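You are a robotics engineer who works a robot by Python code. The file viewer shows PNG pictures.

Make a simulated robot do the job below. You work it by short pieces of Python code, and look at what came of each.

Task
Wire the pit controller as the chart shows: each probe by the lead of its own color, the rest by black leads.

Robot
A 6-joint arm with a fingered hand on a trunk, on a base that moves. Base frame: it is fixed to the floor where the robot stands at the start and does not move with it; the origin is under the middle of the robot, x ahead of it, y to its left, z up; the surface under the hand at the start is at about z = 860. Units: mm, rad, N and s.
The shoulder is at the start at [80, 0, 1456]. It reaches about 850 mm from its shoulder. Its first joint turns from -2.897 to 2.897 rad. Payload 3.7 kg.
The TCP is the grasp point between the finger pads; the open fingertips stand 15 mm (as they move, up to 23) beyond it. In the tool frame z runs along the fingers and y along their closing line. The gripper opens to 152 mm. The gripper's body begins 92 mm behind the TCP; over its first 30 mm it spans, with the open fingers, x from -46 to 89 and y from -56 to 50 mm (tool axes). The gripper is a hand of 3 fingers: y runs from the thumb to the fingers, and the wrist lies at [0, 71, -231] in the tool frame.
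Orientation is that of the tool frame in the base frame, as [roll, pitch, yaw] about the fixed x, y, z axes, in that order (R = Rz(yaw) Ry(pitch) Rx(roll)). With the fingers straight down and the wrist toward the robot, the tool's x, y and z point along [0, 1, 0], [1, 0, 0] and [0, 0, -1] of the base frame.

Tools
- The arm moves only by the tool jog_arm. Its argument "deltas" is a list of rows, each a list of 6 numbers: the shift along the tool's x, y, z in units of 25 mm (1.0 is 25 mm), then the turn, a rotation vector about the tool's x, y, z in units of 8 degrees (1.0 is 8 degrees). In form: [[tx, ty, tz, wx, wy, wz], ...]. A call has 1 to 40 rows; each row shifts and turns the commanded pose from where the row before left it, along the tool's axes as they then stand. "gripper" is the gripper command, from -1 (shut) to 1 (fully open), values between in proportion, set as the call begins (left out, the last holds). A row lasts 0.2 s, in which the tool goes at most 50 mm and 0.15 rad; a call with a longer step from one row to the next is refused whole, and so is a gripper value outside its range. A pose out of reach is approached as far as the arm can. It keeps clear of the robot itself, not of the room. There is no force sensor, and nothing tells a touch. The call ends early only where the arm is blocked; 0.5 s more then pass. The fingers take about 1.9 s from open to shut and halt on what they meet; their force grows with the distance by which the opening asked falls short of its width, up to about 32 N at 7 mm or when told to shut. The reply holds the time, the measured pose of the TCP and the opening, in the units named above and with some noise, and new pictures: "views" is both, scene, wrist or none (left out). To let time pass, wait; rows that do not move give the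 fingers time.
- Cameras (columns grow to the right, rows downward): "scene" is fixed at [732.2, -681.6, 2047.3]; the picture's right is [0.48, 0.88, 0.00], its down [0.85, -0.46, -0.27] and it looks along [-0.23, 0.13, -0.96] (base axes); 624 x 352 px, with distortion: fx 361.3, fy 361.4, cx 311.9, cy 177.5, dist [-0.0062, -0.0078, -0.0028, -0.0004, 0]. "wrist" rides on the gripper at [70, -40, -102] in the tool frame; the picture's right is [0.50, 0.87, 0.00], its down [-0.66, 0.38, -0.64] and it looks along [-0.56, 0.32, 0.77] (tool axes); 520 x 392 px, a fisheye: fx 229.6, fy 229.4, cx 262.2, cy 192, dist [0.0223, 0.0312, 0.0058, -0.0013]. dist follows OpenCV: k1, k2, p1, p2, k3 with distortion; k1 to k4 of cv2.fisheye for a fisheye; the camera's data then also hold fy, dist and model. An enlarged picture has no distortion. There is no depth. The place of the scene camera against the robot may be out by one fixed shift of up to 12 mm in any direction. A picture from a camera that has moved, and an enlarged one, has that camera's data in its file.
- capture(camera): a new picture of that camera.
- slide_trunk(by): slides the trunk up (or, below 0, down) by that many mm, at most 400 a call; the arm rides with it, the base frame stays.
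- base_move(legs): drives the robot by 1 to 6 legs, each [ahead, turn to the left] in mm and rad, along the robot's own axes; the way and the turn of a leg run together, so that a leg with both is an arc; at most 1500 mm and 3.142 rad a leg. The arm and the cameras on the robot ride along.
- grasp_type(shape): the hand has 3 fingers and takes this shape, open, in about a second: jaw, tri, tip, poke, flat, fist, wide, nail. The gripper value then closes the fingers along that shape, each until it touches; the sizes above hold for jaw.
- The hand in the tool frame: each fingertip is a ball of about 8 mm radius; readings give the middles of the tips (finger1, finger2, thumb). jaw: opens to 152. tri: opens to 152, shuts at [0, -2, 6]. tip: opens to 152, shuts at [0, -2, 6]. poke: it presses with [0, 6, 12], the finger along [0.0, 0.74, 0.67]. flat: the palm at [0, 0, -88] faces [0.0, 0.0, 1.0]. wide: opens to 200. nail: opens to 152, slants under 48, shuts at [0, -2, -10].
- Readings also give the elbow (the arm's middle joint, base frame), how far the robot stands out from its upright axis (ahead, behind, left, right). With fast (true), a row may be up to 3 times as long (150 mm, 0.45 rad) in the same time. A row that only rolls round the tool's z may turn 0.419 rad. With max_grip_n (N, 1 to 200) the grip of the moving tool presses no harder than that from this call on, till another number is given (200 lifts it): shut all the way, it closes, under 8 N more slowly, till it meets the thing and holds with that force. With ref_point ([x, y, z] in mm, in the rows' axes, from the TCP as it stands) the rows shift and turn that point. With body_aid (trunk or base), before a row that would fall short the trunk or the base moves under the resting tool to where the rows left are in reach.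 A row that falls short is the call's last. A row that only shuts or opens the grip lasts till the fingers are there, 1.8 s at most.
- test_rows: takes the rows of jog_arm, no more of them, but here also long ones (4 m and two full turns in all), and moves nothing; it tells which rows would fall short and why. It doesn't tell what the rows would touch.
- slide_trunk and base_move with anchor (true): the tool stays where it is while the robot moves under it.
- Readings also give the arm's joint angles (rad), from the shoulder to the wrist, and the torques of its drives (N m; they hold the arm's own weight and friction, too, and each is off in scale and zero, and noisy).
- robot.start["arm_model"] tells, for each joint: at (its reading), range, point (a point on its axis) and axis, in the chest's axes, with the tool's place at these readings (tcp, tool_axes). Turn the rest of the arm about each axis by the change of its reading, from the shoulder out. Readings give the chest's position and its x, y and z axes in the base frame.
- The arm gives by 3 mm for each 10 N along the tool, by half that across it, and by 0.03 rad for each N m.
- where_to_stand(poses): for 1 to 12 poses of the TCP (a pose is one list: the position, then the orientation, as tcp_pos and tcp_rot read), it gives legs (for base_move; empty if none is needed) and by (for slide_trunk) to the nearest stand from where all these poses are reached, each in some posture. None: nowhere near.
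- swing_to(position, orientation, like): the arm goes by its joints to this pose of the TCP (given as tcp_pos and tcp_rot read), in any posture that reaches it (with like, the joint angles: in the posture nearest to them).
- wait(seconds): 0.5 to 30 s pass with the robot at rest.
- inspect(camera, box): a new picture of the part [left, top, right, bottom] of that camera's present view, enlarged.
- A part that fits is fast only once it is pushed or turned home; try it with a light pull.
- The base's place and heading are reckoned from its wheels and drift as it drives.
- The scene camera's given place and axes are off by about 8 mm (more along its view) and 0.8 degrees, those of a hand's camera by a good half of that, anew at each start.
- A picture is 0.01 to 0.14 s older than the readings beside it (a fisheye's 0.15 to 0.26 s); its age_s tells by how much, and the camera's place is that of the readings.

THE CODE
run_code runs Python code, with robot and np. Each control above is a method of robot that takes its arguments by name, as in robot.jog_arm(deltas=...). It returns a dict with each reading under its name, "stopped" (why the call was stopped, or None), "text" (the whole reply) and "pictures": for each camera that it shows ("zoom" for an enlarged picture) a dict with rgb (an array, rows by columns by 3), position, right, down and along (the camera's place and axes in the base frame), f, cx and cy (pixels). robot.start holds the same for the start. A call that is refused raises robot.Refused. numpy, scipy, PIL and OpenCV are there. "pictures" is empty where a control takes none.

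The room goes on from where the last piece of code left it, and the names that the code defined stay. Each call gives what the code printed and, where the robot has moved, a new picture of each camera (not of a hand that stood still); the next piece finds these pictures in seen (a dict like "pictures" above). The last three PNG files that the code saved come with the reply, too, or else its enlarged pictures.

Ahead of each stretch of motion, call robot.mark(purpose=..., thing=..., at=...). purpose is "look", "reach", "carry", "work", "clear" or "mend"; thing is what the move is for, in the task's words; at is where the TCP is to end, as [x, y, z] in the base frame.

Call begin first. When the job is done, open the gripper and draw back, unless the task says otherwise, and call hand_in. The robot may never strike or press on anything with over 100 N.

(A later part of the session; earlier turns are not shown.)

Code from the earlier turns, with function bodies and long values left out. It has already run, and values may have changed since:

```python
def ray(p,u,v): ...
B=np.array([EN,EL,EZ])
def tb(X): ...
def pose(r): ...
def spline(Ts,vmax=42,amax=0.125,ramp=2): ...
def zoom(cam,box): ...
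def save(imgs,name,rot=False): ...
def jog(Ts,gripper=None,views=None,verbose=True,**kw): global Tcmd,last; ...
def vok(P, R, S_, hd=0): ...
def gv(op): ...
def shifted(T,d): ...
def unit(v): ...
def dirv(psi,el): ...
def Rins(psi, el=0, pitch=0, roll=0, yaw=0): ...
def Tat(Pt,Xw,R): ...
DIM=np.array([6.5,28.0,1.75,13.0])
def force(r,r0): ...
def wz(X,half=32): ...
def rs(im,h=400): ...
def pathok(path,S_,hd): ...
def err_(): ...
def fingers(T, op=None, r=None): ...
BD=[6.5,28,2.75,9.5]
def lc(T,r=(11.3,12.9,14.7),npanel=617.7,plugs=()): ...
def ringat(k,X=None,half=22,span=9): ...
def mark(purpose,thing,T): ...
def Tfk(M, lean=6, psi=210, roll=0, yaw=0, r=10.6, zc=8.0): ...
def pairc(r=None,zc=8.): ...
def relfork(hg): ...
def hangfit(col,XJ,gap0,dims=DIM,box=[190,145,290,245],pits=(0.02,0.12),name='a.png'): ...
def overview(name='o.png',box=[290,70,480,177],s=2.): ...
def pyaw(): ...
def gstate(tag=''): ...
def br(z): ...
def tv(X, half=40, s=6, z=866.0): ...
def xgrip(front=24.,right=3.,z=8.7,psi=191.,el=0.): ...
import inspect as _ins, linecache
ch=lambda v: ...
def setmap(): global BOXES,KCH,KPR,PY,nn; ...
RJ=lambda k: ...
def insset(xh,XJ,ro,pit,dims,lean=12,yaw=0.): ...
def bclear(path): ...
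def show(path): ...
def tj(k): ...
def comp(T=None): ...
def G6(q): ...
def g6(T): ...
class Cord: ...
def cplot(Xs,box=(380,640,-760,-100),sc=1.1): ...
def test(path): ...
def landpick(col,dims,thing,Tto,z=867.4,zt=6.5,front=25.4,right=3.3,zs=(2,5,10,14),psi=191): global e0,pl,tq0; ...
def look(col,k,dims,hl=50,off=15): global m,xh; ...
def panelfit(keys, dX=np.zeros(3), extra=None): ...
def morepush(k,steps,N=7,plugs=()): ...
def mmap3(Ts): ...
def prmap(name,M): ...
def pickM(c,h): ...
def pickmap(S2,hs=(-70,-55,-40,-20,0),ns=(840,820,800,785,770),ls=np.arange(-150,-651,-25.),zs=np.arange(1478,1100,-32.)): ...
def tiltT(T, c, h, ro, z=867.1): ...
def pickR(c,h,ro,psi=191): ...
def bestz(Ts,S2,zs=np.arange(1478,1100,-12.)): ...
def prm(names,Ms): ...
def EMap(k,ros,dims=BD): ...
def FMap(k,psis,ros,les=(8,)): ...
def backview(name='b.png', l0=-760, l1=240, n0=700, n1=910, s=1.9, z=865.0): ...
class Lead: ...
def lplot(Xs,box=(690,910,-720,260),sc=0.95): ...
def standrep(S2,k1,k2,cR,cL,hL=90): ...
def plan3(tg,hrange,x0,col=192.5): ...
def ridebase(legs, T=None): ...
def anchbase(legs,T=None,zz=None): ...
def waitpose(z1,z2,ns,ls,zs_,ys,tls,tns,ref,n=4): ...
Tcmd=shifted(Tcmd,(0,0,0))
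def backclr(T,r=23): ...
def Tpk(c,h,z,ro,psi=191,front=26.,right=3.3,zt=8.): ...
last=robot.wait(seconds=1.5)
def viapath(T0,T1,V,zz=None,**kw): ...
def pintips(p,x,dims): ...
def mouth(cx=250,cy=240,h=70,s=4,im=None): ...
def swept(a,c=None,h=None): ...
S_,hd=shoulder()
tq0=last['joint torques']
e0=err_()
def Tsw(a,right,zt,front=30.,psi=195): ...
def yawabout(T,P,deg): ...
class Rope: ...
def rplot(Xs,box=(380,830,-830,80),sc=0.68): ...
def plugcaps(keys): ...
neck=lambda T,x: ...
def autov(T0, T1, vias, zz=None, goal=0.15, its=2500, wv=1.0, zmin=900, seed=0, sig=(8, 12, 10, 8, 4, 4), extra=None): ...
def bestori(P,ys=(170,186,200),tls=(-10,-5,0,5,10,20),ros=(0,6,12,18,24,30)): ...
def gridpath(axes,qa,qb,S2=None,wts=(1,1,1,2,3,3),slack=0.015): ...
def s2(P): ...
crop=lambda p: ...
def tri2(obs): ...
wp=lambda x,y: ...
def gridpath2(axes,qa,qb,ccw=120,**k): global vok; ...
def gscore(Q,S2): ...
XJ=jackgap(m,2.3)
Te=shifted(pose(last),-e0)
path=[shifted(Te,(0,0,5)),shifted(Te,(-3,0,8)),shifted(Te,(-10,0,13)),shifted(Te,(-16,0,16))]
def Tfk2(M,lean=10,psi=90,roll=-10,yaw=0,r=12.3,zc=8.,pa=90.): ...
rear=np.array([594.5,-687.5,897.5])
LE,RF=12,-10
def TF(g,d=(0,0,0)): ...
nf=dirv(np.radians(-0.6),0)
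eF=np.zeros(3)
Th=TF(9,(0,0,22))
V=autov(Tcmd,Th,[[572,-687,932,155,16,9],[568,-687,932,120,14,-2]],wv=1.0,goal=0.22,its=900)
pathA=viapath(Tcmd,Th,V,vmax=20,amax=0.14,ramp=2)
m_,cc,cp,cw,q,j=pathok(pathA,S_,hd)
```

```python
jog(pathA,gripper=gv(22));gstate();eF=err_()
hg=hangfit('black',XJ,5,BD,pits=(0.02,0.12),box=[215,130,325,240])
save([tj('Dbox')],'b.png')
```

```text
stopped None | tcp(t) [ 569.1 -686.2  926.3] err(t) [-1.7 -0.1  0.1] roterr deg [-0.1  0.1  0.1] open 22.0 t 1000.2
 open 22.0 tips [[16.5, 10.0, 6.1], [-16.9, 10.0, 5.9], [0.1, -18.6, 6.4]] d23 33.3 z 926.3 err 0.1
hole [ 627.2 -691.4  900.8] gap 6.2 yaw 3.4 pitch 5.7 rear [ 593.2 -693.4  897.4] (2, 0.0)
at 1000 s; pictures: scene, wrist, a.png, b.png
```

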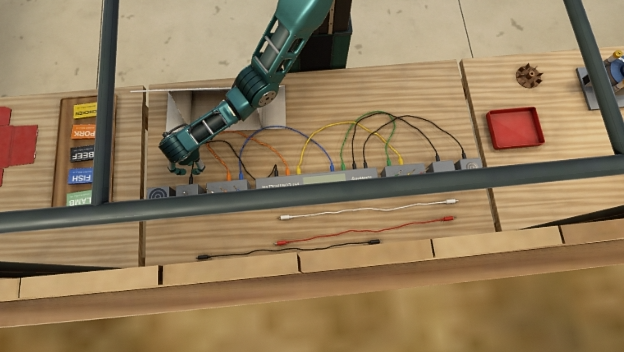

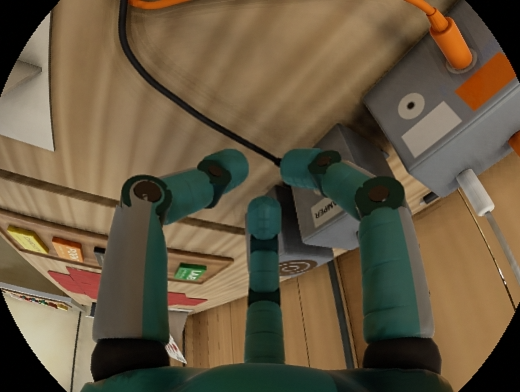

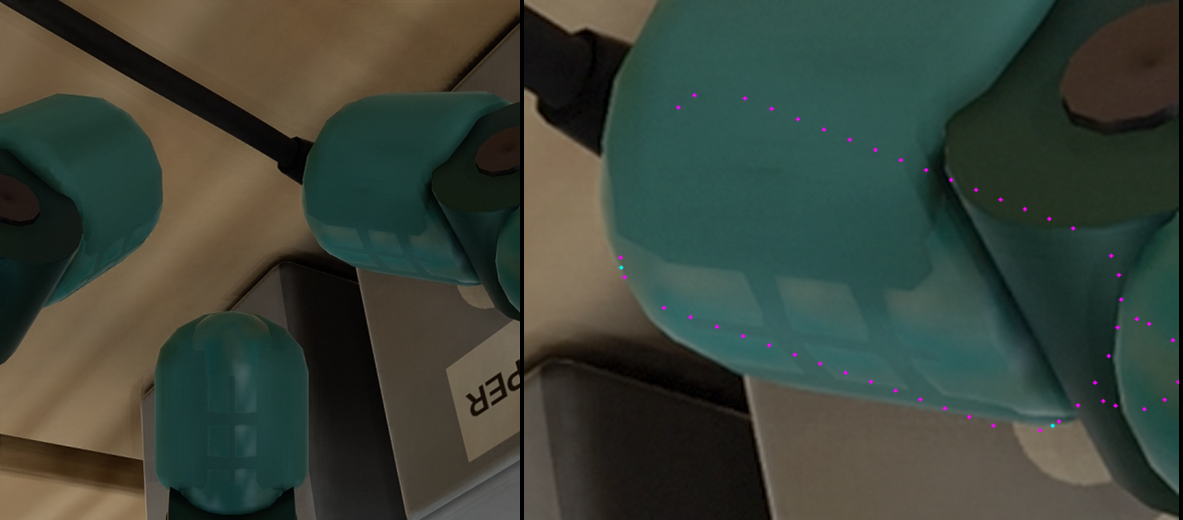

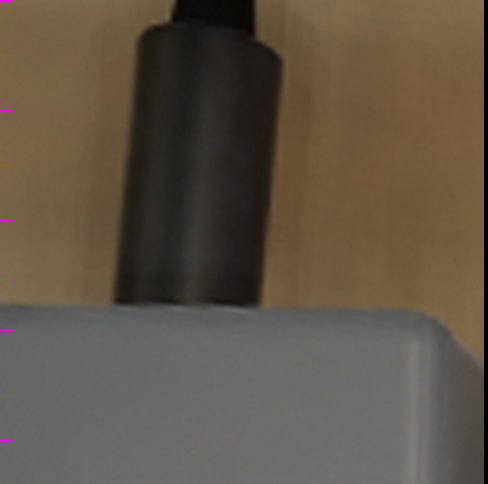

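```python
pc=hg['pc'];o=tb(pc['position']);d_=unit(tb(np.ravel(ray(pc,291,159))));print(o,d_)
for n_ in(582,584,586):
    X=o+d_*(n_-o[0])/d_[0];D_=X-XJ;print(X,'rel',D_,'apparent l %.1f'%(D_[1]-0.31*D_[2]))
xj,im=ringat('white',RJ('white'),span=7);print(xj-RJ('white'));save([im],'a.png')
```

```text
[ 507.7 -602.6 1000.2] [ 0.5 -0.6 -0.7]
[ 582.  -687.7  898.6] rel [-45.5   2.5  -1.3] apparent l 2.9
[ 584.  -690.   895.9] rel [-43.5   0.2  -4.1] apparent l 1.5
[ 586.  -692.3  893.1] rel [-41.5  -2.1  -6.8] apparent l 0.1
white [ 623.6 -605.7  901.5] (60, 26, 0.41) vs [-1.8 -0.7  1.2]
[-1.8 -0.7  1.2]
at 1000 s; pictures: a.png
```

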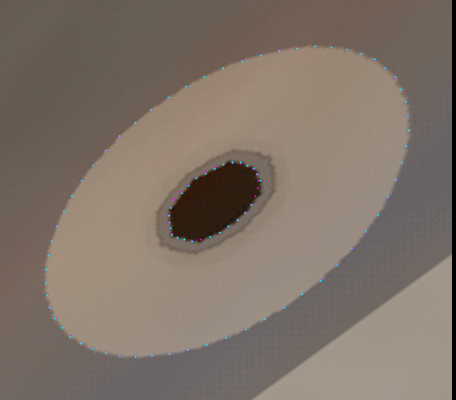

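```python
rear=np.array([592.3,-688.5,898.7]);XJ=np.array([625.4,-690.8,900.8])
path=[TF(9,(0,0,z)) for z in(17,9,3,1)];assert show(path)
jog(path);gstate()
def pairc(r=None,zc=8.,pa=90.):
    T=pose(last);r=last['opening']/2+7.6 if r is None else r
    return tb(T[:3,:3]@np.array([r/2*np.cos(np.radians(pa)),r/2*np.sin(np.radians(pa)),zc])+T[:3,3])
hg=hangfit('black',XJ,5.3,BD,pits=(0.02,0.1),box=[235,150,345,260]);relfork(hg)
save([tj('Dbox'),rs(tv((585,-690),30,8,z=900),484)],'b.png')
```

```text
rows 4 margin 0.36 at 0 chart 25 probes 69 wall 261 jump 0.04 q end [1.02, 0.57, 0.0, 0.87, -0.5, -1.58, -0.95]
stopped None | tcp(t) [ 568.2 -686.8  906.6] err(t) [-2.1  0.2  0.2] roterr deg [-0.1  0.1  0.1] open 22.0 t 1001.5
 open 22.0 tips [[16.5, 10.0, 6.1], [-16.9, 10.0, 5.9], [0.1, -18.6, 6.4]] d23 33.3 z 906.6 err 0.2
hole [ 626.  -690.   899.7] gap 6.3 yaw -3.7 pitch 3.1 rear [ 591.8 -687.8  897.8] (22, 0.25)
pair vs rear face: axial -12.6 left -1.0 up 3.7 pair [ 579.  -688.   900.8]
at 1005 s; pictures: scene, wrist, a.png, b.png
```

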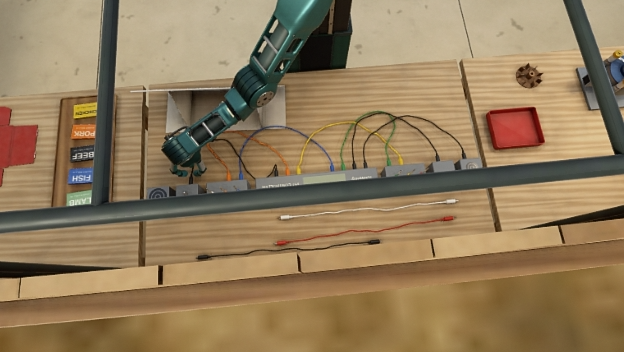

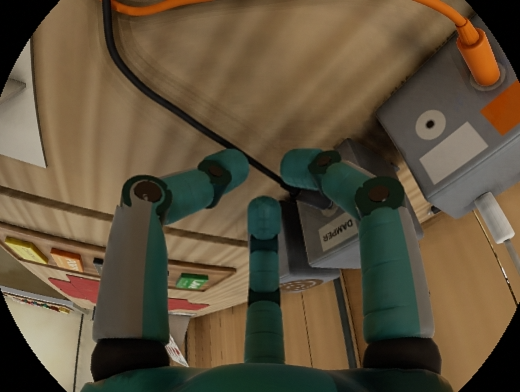

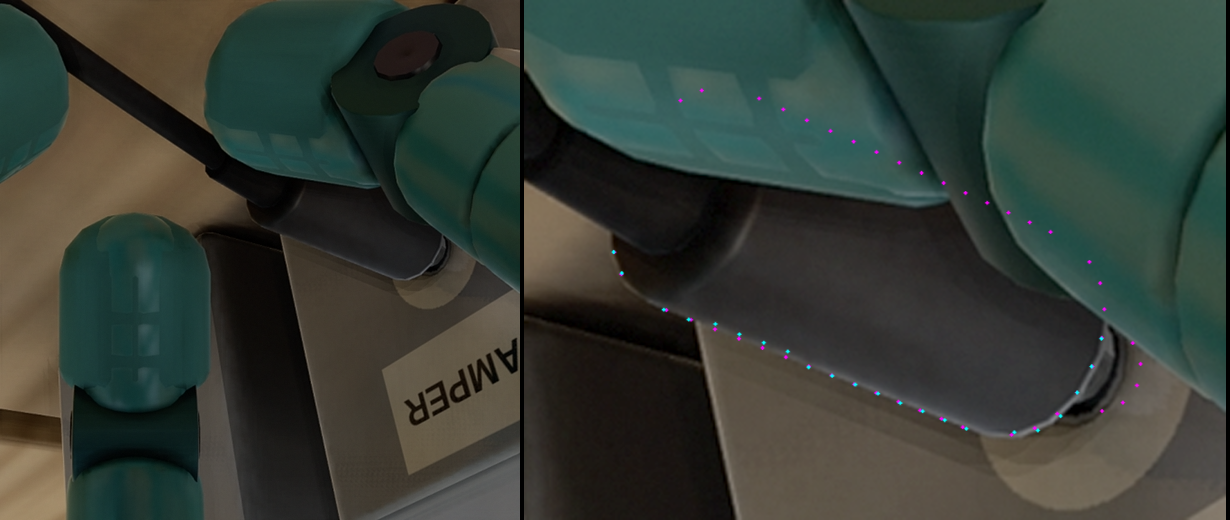

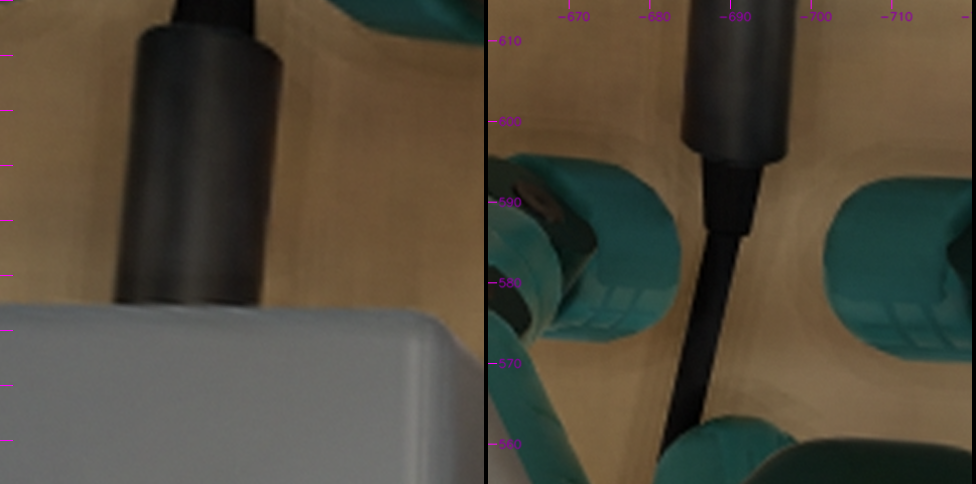

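```python
d=np.array([0,1.5,-2.0]);C_=comp();print((C_*100).round(0))
jog([TF(7.5,d*[1,1,0.3]),TF(6,d)],verbose=False)
jog([TF(5.5,d),TF(4.5,d),TF(4,d)],gripper=gv(5),max_grip_n=20,verbose=False);gstate()
def tipmid2():
    f=np.array(last['fingertips']);T=pose(last);return tb(T[:3,:3]@((f[0]+f[1])/2)+T[:3,3])
print(tipmid2(),err_())
save([br(zoom('wrist',[225,140,345,260]))[:484],rs(tv((592,-690),30,8,z=900),484)],'a.png')
```

```text
[[ 45. -16.  -1.]
 [-16.  57.  -9.]
 [ -1.  -9.   2.]]
 open 4.6 tips [[7.8, 4.9, 5.3], [-6.5, 3.0, 4.4], [0.1, -7.8, 5.2]] d23 12.7 z 903.5 err 0.1
[ 576.5 -684.2  899.5] [-3.7  1.5  0.1]
at 1011 s; pictures: scene, wrist, a.png
```

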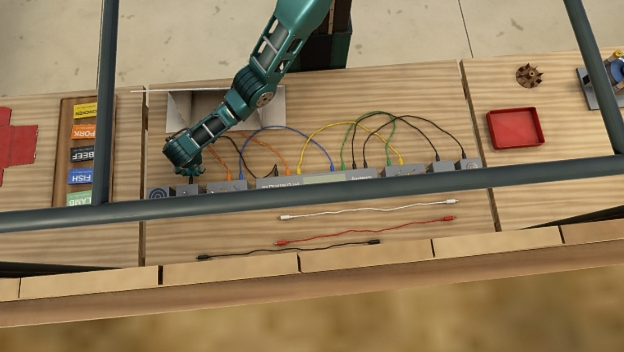

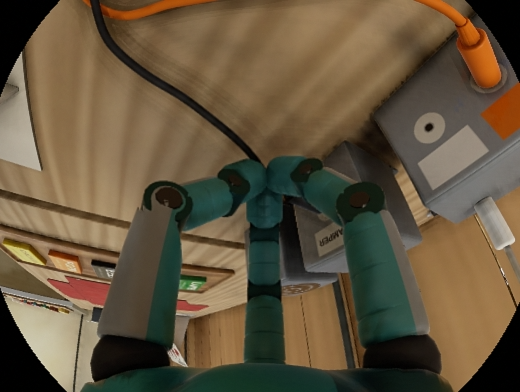

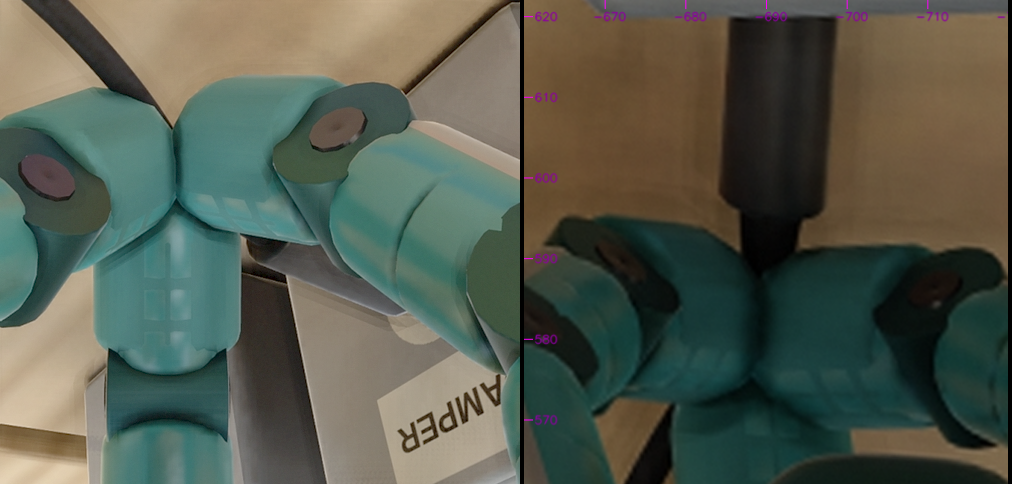

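```python
def fd2(g): return np.array([0,np.interp(-g,[-4,0,6,14,22,26],[1.5,0.3,-1.2,-3.2,-5.2,-6.3]),np.interp(-g,[-4,0,8,18,26],[-2,-2,-1.2,0,0.3])])
tq0=last['joint torques'];e0=err_();t0=tipmid2()
path=[TF(g,fd2(g)) for g in (1,-3,-7,-11,-15,-18,-20,-20)];assert show(path)
jog(path,gripper=gv(5),verbose=False)
print('F',force(last,tq0),'err',err_()-e0,'tips',t0,tipmid2(),last['fingertips'])
save([br(zoom('wrist',[225,140,345,260]))[:484],tj('Dbox')],'a.png')
```

```text
rows 8 margin 0.27 at 6 chart 35 probes 48 wall 232 jump 0.03 q end [0.98, 0.68, 0.0, 0.66, -0.49, -1.5, -0.85]
F [23.1 -2.2  3.6] err [-13.3   2.5  -2.6] tips [ 576.5 -684.2  899.5] [ 587.7 -689.1  898.6] [[8.7, 4.0, 5.2], [-9.2, 4.8, 5.6], [-0.4, -10.9, 6.3]]
at 1014 s; pictures: scene, wrist, a.png
```

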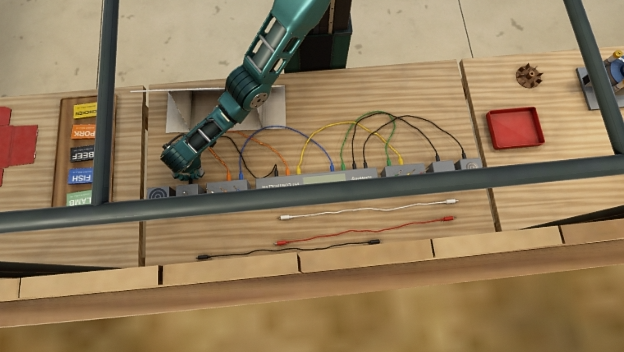

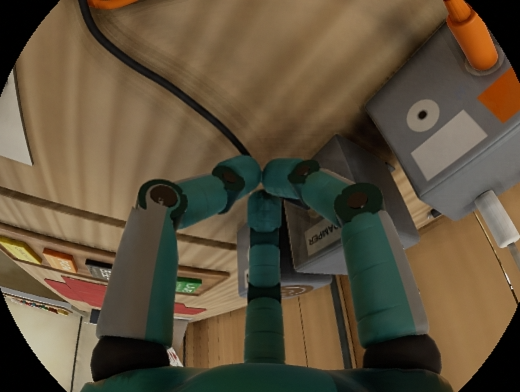

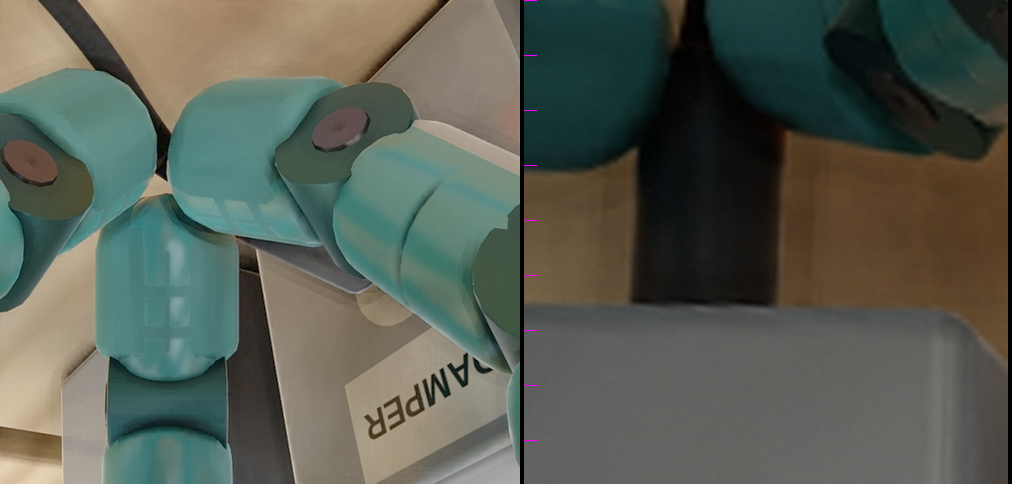

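```python
T0=Tcmd.copy();jog([shifted(T0,x) for x in((0,0.2,1.2),(0,0.4,2.4),(0,0.5,3.4),(0,0.5,3.4))],gripper=gv(5),verbose=False)
print('F',force(last,tq0),'err',err_()-e0,tipmid2(),last['fingertips']);save([br(zoom('wrist',[225,140,345,260]))[:484],tj('Dbox')],'a.png')
```

```text
F [ 2.  -0.4 -1.2] err [ 1.9 -1.3  2.4] [ 606.2 -688.9  905.7] [[15.2, 9.1, 8.7], [-8.2, 5.8, 4.9], [-0.3, -14.7, 8.1]]
at 1016 s; pictures: scene, wrist, a.png
```

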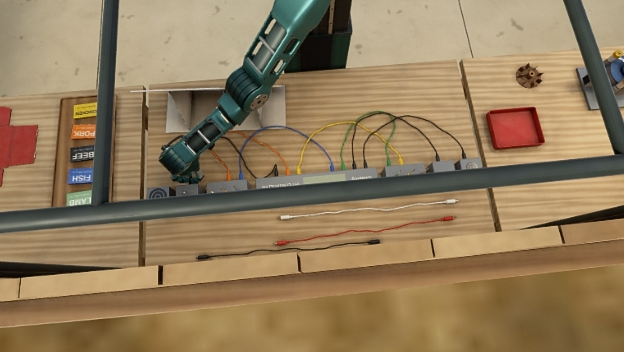

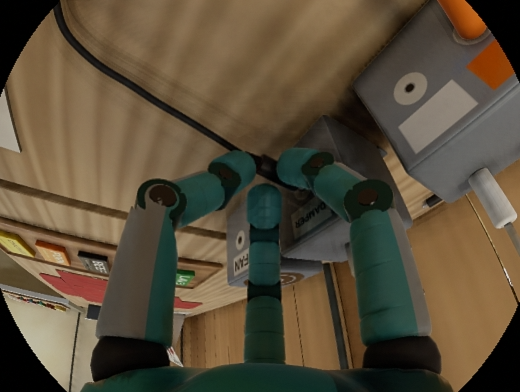

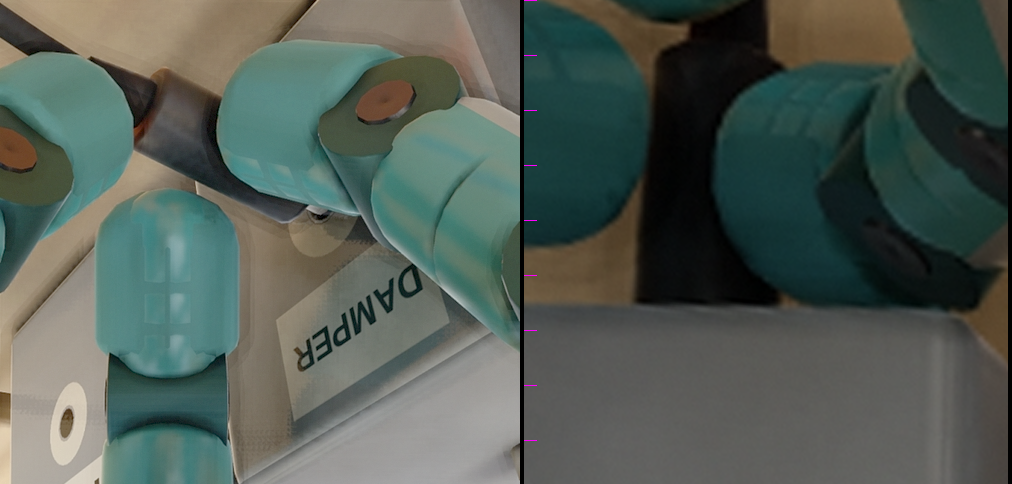

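```python
mark('mend','black lead plug in the DAMPER box',TF(5,(0,0,-4)))
print(lc(pose(last),r=(17.7,10,14.7),npanel=XJ[0]))
T0=Tcmd.copy();path=[shifted(T0,(-1,0,2)),shifted(T0,(-4,0.5,4.5)),shifted(T0,(-10,2,5))]+[TF(-2,(0,-1,6)),TF(5,(0,0,3)),TF(7,(0,0.5,-3))];assert show(path)
jog(path,gripper=gv(22));gstate()
hg=hangfit('black',XJ,4.3,BD,pits=(0.02,0.1),box=[235,150,345,260]);relfork(hg)
save([tj('Dbox'),rs(tv((592,-690),30,8,z=900),484)],'b.png')
```

```text
[-0.6 34.5]
rows 6 margin 0.32 at 0 chart 33 probes 50 wall 233 jump 0.05 q end [1.02, 0.59, 0.0, 0.83, -0.5, -1.55, -0.92]
stopped None | tcp(t) [ 570.  -685.9  902.5] err(t) [-2.4  0.7  0.1] roterr deg [-0.   0.2  0. ] open 21.9 t 1017.9
 open 21.9 tips [[17.7, 9.9, 5.7], [-17.1, 10.7, 6.3], [0.3, -19.4, 6.1]] d23 34.8 z 902.5 err 0.1
hole [ 625.9 -689.9  899.4] gap 5.5 yaw 1.7 pitch 8.2 rear [ 592.7 -690.8  894.6] (38, 0.2)
pair vs rear face: axial -11.5 left 4.2 up 3.7 pair [ 580.7 -687.   896.7]
at 1021 s; pictures: scene, wrist, a.png, b.png
```

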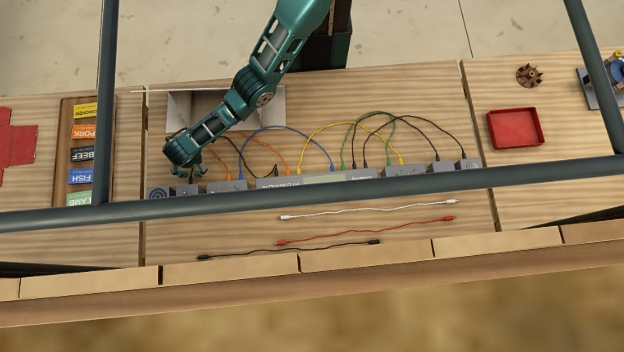

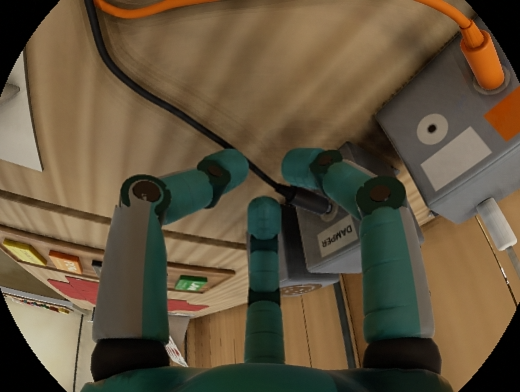

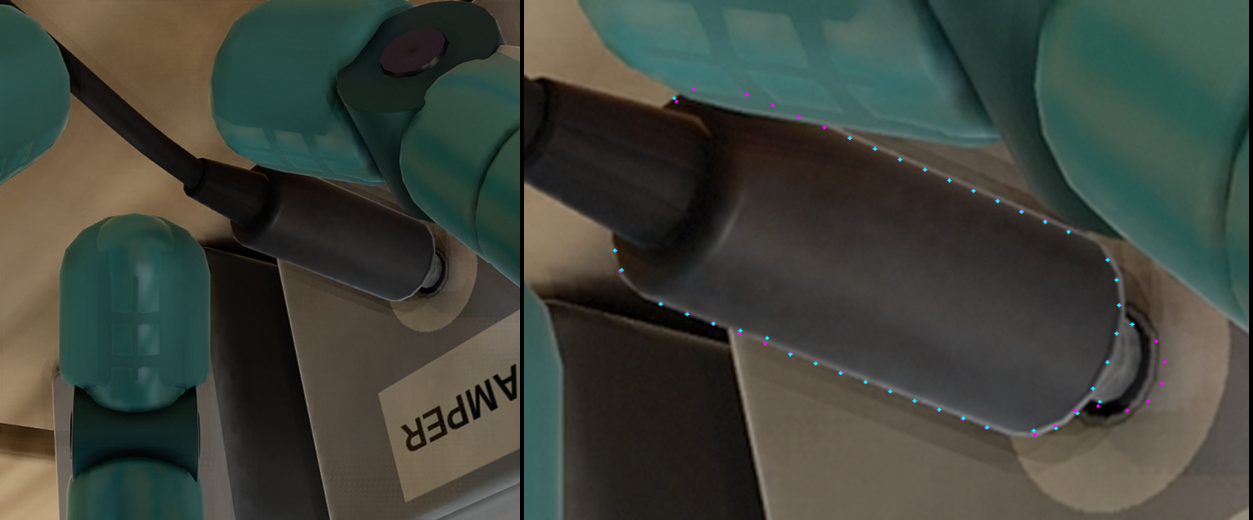

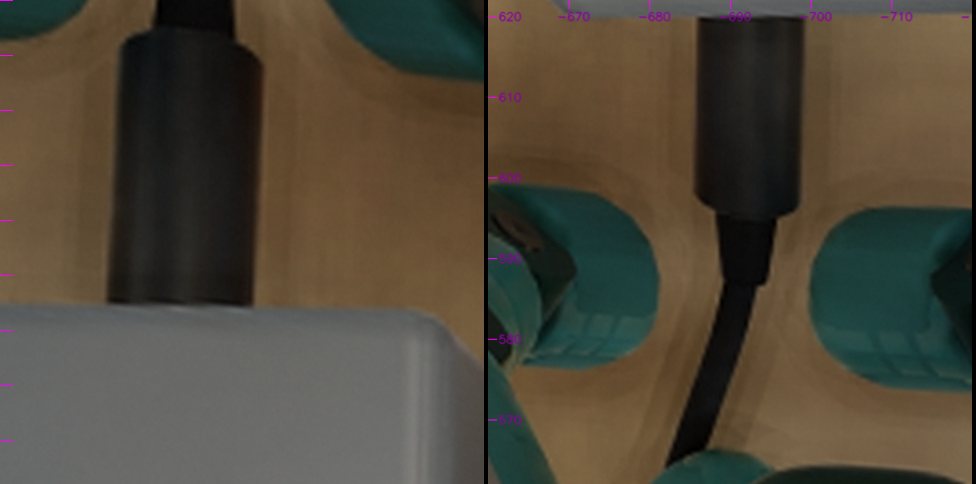

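```python
print(tipmid2());T0=Tcmd.copy();tq0=last['joint torques'];e0=err_()
path=[shifted(T0,x) for x in((2.5,-1.5,-2.5),(5.5,-2.6,-5),(7.4,-2.8,-6))];assert show(path);jog(path,verbose=False)
jog([Tcmd.copy()]*3,gripper=gv(5),max_grip_n=14,verbose=False);gstate();print(tipmid2(),force(last,tq0),err_()-e0)
save([br(zoom('wrist',[225,140,345,260]))[:484],tj('Dbox'),rs(tv((592,-690),30,8,z=900),484)],'a.png')
```

```text
[ 581.3 -686.3  898.8]
rows 3 margin 0.34 at 2 chart 36 probes 61 wall 252 jump 0.04 q end [1.01, 0.63, 0.0, 0.73, -0.5, -1.5, -0.89]
 open 8.5 tips [[8.3, 5.4, 4.0], [-8.0, 5.2, 3.8], [0.4, -9.7, 4.9]] d23 17.1 z 895.8 err -0.6
[ 583.7 -689.8  893.1] [1.1 0.2 1.8] [ 0.3 -0.7 -0.7]
at 1025 s; pictures: scene, wrist, a.png
```

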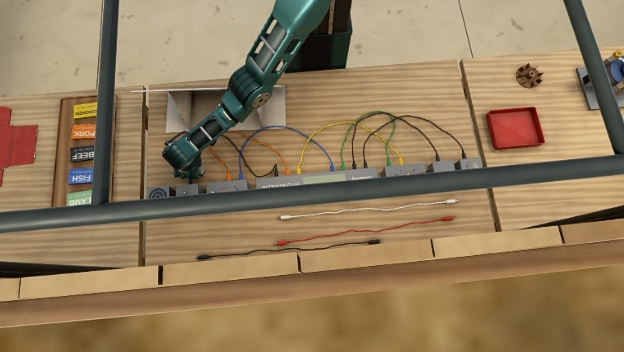

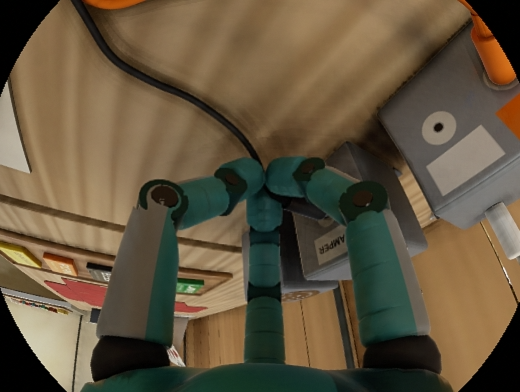

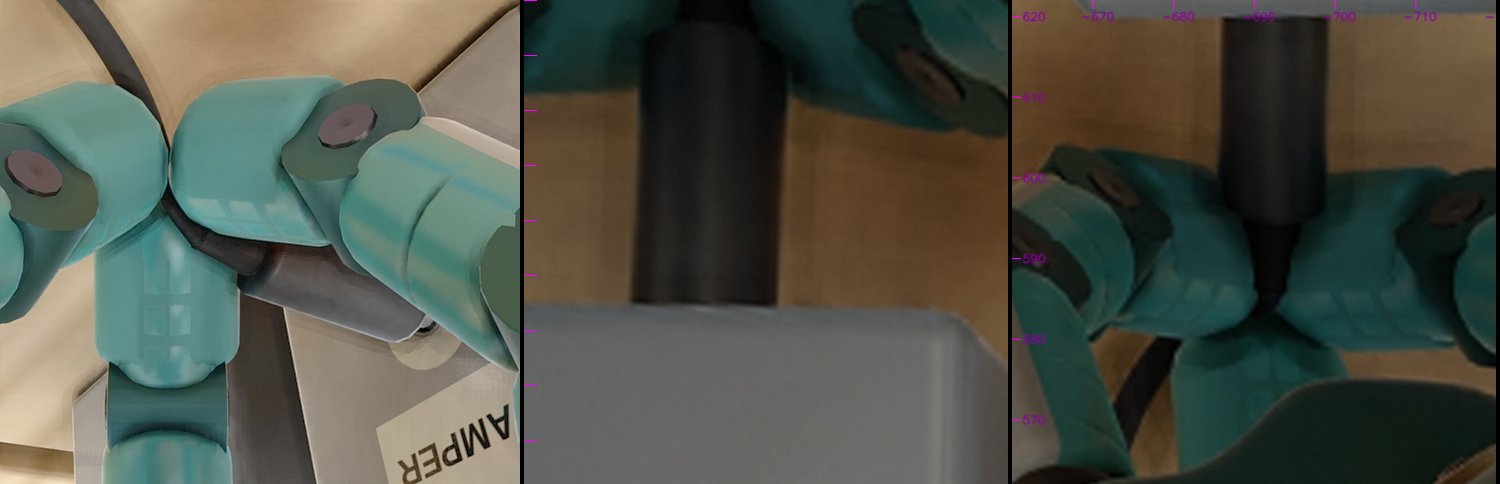

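```python
mark('work','black lead plug in the DAMPER box',shifted(Tcmd,(6,0,3)))
T0=Tcmd.copy();tq0=last['joint torques'];e0=err_();t0=tipmid2()
path=[shifted(T0,x) for x in((1,0.3,1.5),(3,0.3,2.7),(6,-0.3,3.2),(9.5,-1.1,3.6),(13,-1.9,4.0),(16,-2.6,4.4),(16,-2.6,4.4))];assert show(path)
jog(path,gripper=gv(5),max_grip_n=20,verbose=False)
print('F',force(last,tq0),'err',err_()-e0,'tips',t0,tipmid2(),last['fingertips'])
save([br(zoom('wrist',[225,140,345,260]))[:484],tj('Dbox')],'a.png')
```

```text
rows 7 margin 0.25 at 5 chart 43 probes 50 wall 236 jump 0.03 q end [0.98, 0.68, 0.0, 0.63, -0.5, -1.48, -0.85]
F [13.6 -0.5  2.8] err [-7.1  2.  -1.5] tips [ 583.7 -689.8  893.1] [ 592.3 -690.3  896. ] [[8.3, 5.4, 4.0], [-7.7, 4.8, 3.6], [0.4, -9.7, 4.9]]
at 1027 s; pictures: scene, wrist, a.png
```

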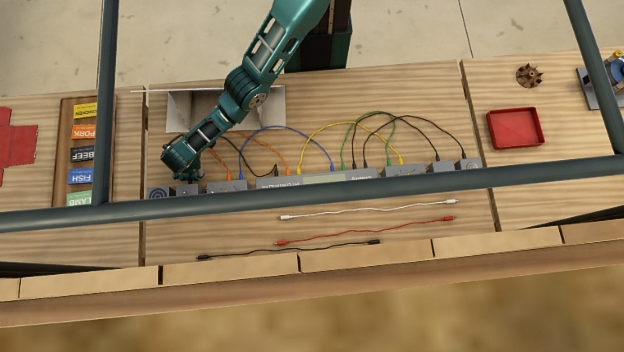

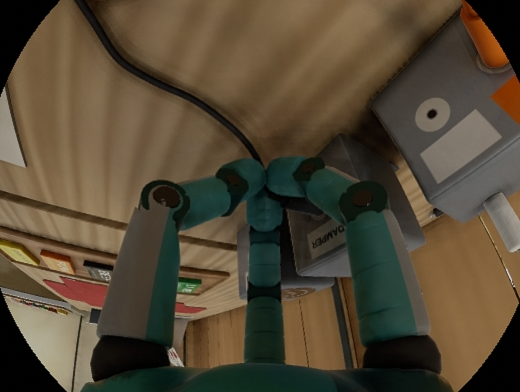

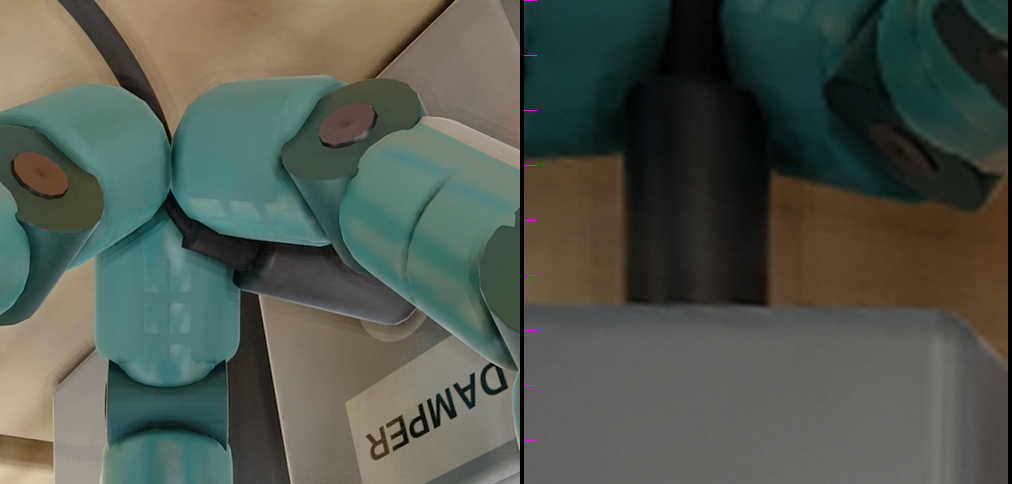

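```python
T1=Tcmd.copy();path=[shifted(T1,x) for x in((2,-0.5,0.1),(4,-1,0.2),(5.5,-1.4,0.3),(5.5,-1.4,0.3))];assert show(path)
jog(path,gripper=gv(5),max_grip_n=20,verbose=False)
print('F',force(last,tq0),'err',err_()-e0,'tips',t0,tipmid2(),last['fingertips'])
save([br(zoom('wrist',[225,140,345,260]))[:484],tj('Dbox')],'a.png')
```

```text
rows 4 margin 0.17 at 2 chart 66 probes 47 wall 231 jump 0.02 q end [0.97, 0.72, 0.0, 0.56, -0.5, -1.46, -0.82]
F [22.  -2.3  1.8] err [-13.1   3.2  -0.5] tips [ 583.7 -689.8  893.1] [ 591.7 -689.9  897.2] [[8.3, 5.4, 4.0], [-6.8, 4.6, 3.4], [0.4, -9.7, 4.9]]
at 1028 s; pictures: scene, wrist, a.png
```

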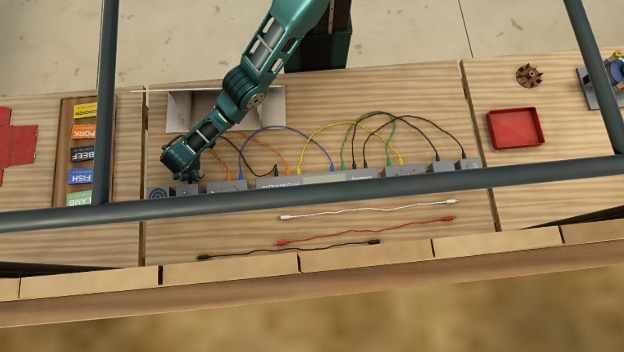

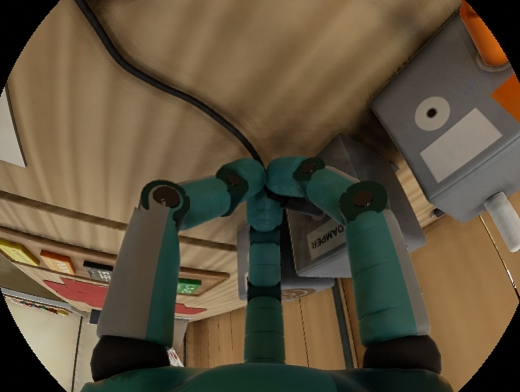

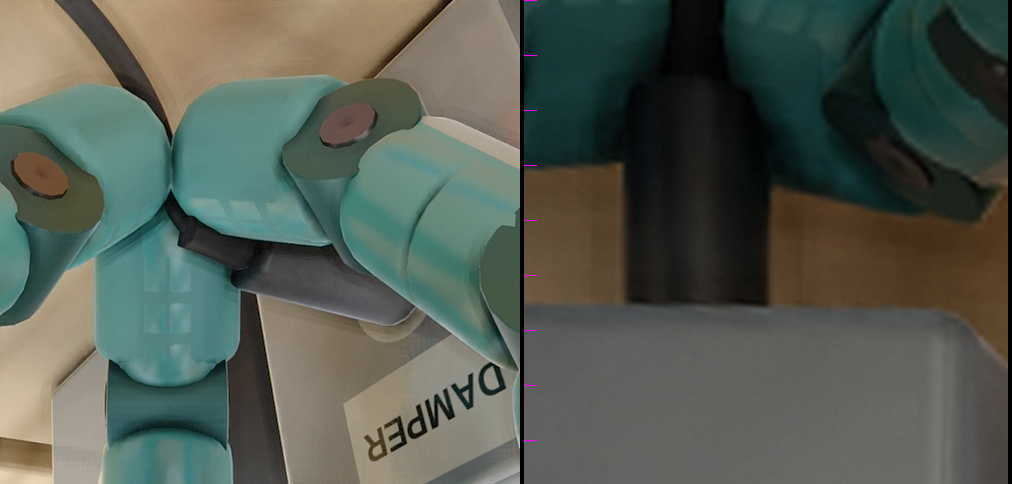

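```python
Te=shifted(pose(last),-e0);Te[:3,:3]=Tcmd[:3,:3]
Tb=G6([568,-688,955,108,10,-2]);mark('clear','black lead plug in the DAMPER box',Tb)
jog([shifted(Te,x) for x in((8,-2,0),(3,-0.8,0),(0.5,0,0))],gripper=gv(5),verbose=False)
jog([shifted(Te,(0,0,0)),shifted(Te,(-1,0,0))],gripper=gv(24),verbose=False)
path=spline([Tcmd,shifted(Te,(-7,0,9)),Tb],vmax=14,ramp=1);assert show(path);print(bclear(path).round(0))
jog(path,gripper=gv(28))
save([tj('Dbox'),rs(br(wz(XJ+[-8,0,0],24)),484)],'a.png')
overview('o.png',box=[120,90,480,290],s=2.6)
```

```text
rows 6 margin 0.35 at 5 chart 32 probes 59 wall 248 jump 0.11 q end [1.03, 0.58, 0.0, 1.04, -0.55, -1.66, -1.37]
[11. 20. 25. 30. 33. 34.]
stopped None | tcp(t) [ 566.7 -687.7  954.4] err(t) [-1.3  0.3 -0.6] roterr deg [-0.2  0.1 -0.1] open 26.8 t 1032.2
at 1032 s; pictures: scene, wrist, a.png, o.png
```

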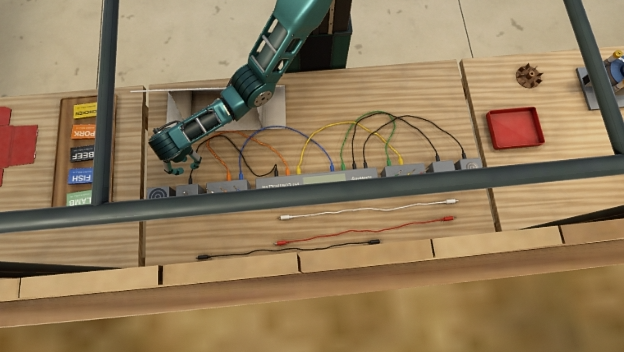

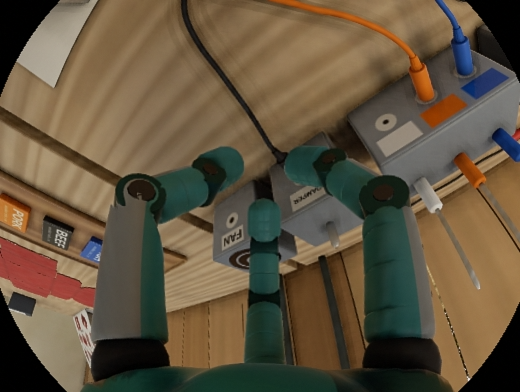

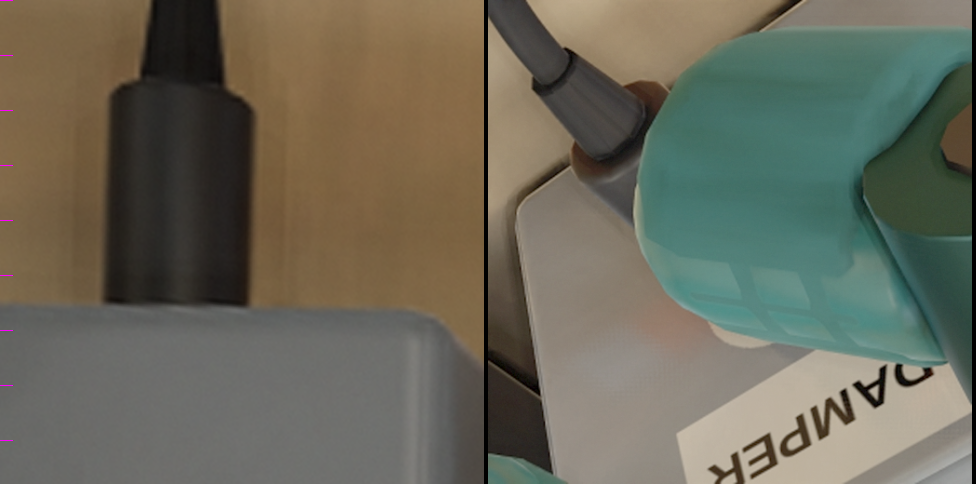

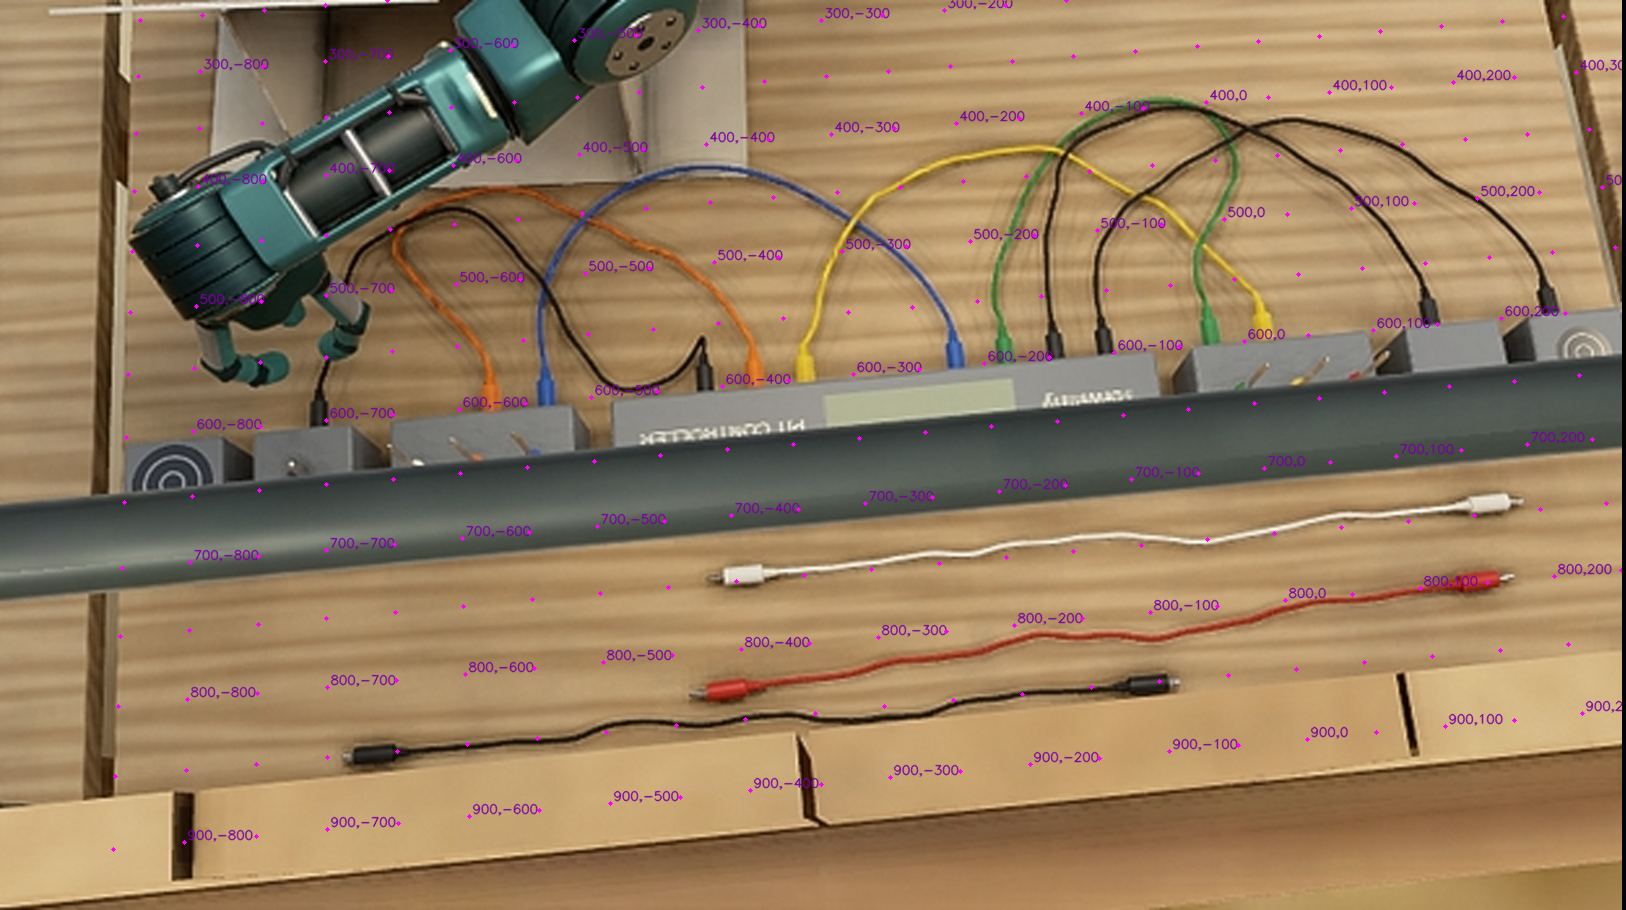

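```python
GN=np.array([310,330,350.]);GL=np.arange(-420,-49,15.);GZ=np.arange(1478,1200,-18.);GS=np.array([[a,b,c_] for a in GN for b in GL for c_ in GZ])
def mmap3(Ts,ccw=80.):
    o=np.full(len(GS),9.)
    for T in Ts:
        m_,cc,cp,cw,q=vok(tb(T[:3,3]),B@T[:3,:3],GS,0);o=np.minimum(o,np.minimum.reduce([m_,cc/ccw,cp/30,cw/30]))
    return o.reshape(len(GN),len(GL),len(GZ))
def prm(name,M):
    best=M.max(-1);zi=M.argmax(-1)
    print('%-22s'%name,'  '.join(''.join(ch(v) for v in best[i]) for i in range(len(GN))),' ',''.join('.' if b_<0.03 else 'abcdefghijklmnopq'[k] for b_,k in zip(best[-1],zi[-1])))
print('l from -420 to -60 in 15; n 310 | 330 | 350; trunk a=1478, step 18; -245 is column',list(GL).index(-240))
xb=xgrip(26,5.5,11,187.5,2.5);EM={};FM={}
for k,dims in(('j3',DIM),('j4',DIM),('red',DIM),('white',DIM),('F',BD),('Fbox',BD)):
    X=RJ(k)+[0,0,1]
    for ro in(-10,-5,0,5,10,15,20,25,30):
        EM[k,ro]=mmap3(insset(xb,X,ro,4.5,dims,lean=11))
        if EM[k,ro].max()>0.08: prm('%s entry ro %d'%(k,ro),EM[k,ro])
    FM[k,205]=np.max([mmap3([Tfk(X+[-g_,0,-2],10,205,ro,PY,r=12.3) for g_ in(52,32,22)]) for ro in(-10,0,10)],0);prm(k+' fork205',FM[k,205])
    FM[k,90]=np.max([mmap3([Tfk2(X+[-g_,0,-2],le,90,ro,PY) for g_ in(52,32,22)]) for ro in(-15,-10,0,10) for le in(10,15)],0);prm(k+' fork90',FM[k,90])
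```

```text
hhhhhhhg
j3 entry ro 10         ...0122111111111122222233  ....011111111111111122223  .....01000000000011111222   .....aacdeffgghhhhhgggggg
j3 entry ro 15         ....011111111111222223333  .....11111111111112222233  .....00000000000111122223   .....acdeffggggggggggggff
j3 entry ro 20         .....01111111111222233334  .....01110111111112222333  ......0000000001111122233   ......deffgggggggggffffee
j3 entry ro 25         ......1111111112222233344  ......0111111111122223333  ......0000000111112222333   ......affggggggfffffeeedd
j3 entry ro 30         .......011111222223333444  .......011111111222233344  .......000000111112223334   .......fgggggffffeeeddccb
j3 fork205             ..01222222211111112222333  ...0111211111111111122222  .....11111111000001111222   .....aaaaafhiiiihhggggggh
j3 fork90              ........................0  ........................0  ........................0   ........................a
j4 entry ro -10        ....001122111111222222223  .....00111111111111111222  ......0011000000000111112   ......aaaaafghiiiiiiiiiii
j4 entry ro -5         ...0111211111111122222233  ....011111111111111112222  .....01100000000000111122   .....aaaaafghhiiiiiihhhhh
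j4 entry ro 0          ...0112111111111222222333  ....011111111111111222223  .....01000000000011111222   .....aaadefghhhhhhhhhhhhh
j4 entry ro 5          ....121111111112222223333  ....011111111111111222233  .....00000000001111112223   .....acdefgghhhhhhhhhgggg
j4 entry ro 10         .....11111111112222233334  .....01111111111122223333  ......0000000011111222233   ......defggghhhhggggggggg
j4 entry ro 15         .....01111111122222333344  ......0111111111222233334  ......0000000111112222333   ......cefggggggggggggfffe
j4 entry ro 20         ......0111111222223333444  .......011111112222233344  .......000001111122223334   .......fggggggggffffeeeed
j4 entry ro 25         ........11112222233334445  ........11111112222333444  .......000011111222233344   .......fgggggffffeeedddca
j4 entry ro 30         .........1122222333344454  ........01111222233334444  ........00011112222333444   ........ggffffeeedddccbbc
j4 fork205             ..01222111111112222233333  ...0121111111111112222222  .....11100000000111222221   .....aaaegiiihhgggggghhfa
j4 fork90              ......................000  ......................000  .....................0001   .....................aaaa
red entry ro -5        .......0010..............  .........0...............  ........0................   ........a................
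red entry ro 0         ....0000100...........000  ....00010...............0  .....010.................   .....baa.................
red entry ro 5         ..0011211000.......000011  ..00011000...........0000  ..011100...............00   ..dcbaaa...............aa
red entry ro 10        0111121110000000000001111  011221110000.....00000111  111111000...........00011   edbaaaaaa...........aaaaa
red entry ro 15        1122221111111111111111122  2222211111000000001111111  2222111100000000000011111   cbaaaaaaaaaaaaaaaaaaaaaab
red entry ro 20        2233222211111111111222222  2232221111111111111122211  3322211111111111111111111   baaaaaaaaaaaaaaaaaaaaabcc
red entry ro 25        3333322222222222222222221  3333222222222222222221111  3332222211111111222211110   aaaaaaaaaaaaaaaaaaaabccde
red entry ro 30        4443333333322333332222111  4433333222222222222211111  4333322222222222221111100   aaaaaaaaaaaaaaaaabbcddeef
red fork205            1222322222111122222222222  1122222111111111112222212  1222211111111111111122111   dcbaaaaaaaaaaaaaaaaaaabaa
red fork90             33333322221111000........  33333322211111000........  33433322211111000........   cbaaaaaaaaaaaaaaa........
white entry ro -10     .............122222222222  ...........01222222222222  ..........012222222222111   ..........jjjkjjiiiihijjk
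white entry ro -5      ..............01222222222  .............012222222221  ...........01122222221111   ...........jjkkjjjiiiiiij
white entry ro 0       ...............0011222222  ..............01122222111  .............012222111111   .............kklkjjjjjjjk
white entry ro 5       ..................0111100  ................011211111  ...............0111111111   ...............lmmmmllllm
white entry ro 10      ..................0110...  ..................0111100  ................001111111   ................mmnnnoopp
white entry ro 15      ................0110.....  .................12111...  .................1111110.   .................aabcppp.
white entry ro 20      ...............01110.....  ...............0111000...  ...............011111....   ...............aaabcd....
white entry ro 25      ..............110........  ..............12111......  ..............011100.....   ..............aaabce.....
white entry ro 30      ............01100........  ............01110........  .............11111.......   .............aabcd.......
white fork205          .........................  ......................00.  ....................00011   ....................ababc
white fork90           ........01112222232221111  .........0112222333222111  ..........011223233322222   ..........aaaaaaaaaabcdij
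F entry ro -10         ........11222233334444455  ........11122222333444445  ........01111122223334444   ........hiiiiiiiiiiiigfaa
F entry ro -5          .........1222333344445555  ........01122223334444444  ........01111222333444443   ........ghhhhhhhhhhhgeaaa
F entry ro 0           .........0122333344444444  .........1122333344444444  ........01122223334444333   ........jhhhhhhhhhhfdaaaa
F entry ro 5           .........0111222333333333  .........0112223333333333  ........00112233333333333   ........jiihhhhhhhhgedccc
F entry ro 10          ..........011112222233333  ..........011122222333333  .........0111222233333332   .........jiiihhhhhhhhgfec
F entry ro 15          ...........00011112222233  ..........001111222223332  ..........011112222333222   ..........iiihhhhhhhhhgfe
F entry ro 20          ............0000111112222  ............0111111222222  ..........000111222222222   ..........iihhhhhhhhhhhij
F entry ro 25          ..............00001111122  ............0001111122222  ...........00111112222222   ...........hhhhhhhhhhhhii
F entry ro 30          ................000111111  .............000011111111  ............0001111111222   ............hhhhhhhhhiiij
F fork205              ........01122222233221110  ........01111222222110000  ........00011111121000000   ........iiiiiihgdaaanoopp
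F fork90               ............0001111222233  ............0001111222233  ...........00001111222233   ...........aaaaaaaaaaaaaa
Fbox entry ro -10      ...........10............  ...........01110.........  ...........010000........   ...........aabcde........
Fbox entry ro -5       ..........100............  ..........11110..........  ..........1110000........   ..........aabcdef........
Fbox entry ro 0        ........011000...........  .........11110...........  ........0111100..........   ........aaabcde..........
Fbox entry ro 5        .......12111.............  .......01111.............  .......0111110...........   .......aaabcde...........
Fbox entry ro 10       ......12110..............  ......121110.............  ......111111.............   ......aabbcd.............
Fbox entry ro 15       ....011000...............  ....012211...............  ....01111100.............   ....aaabccef.............
Fbox entry ro 20       ...12111.................  ...02111.................  ...0111110...............   ...aaabcde...............
Fbox entry ro 25       .01110...................  ..122110.................  ..12111..................   ..aabbc..................
Fbox entry ro 30       02110....................  01110....................  0121110..................   aaabcde..................
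Fbox fork205           .........................  ..........0000...........  ........000011000........   ........ababadcde........
Fbox fork90            1232222210...............  2223222221000............  1222223222210............   aaaaaaaaabcde............
at 1032 s; pictures: none, as the robot has not moved
```

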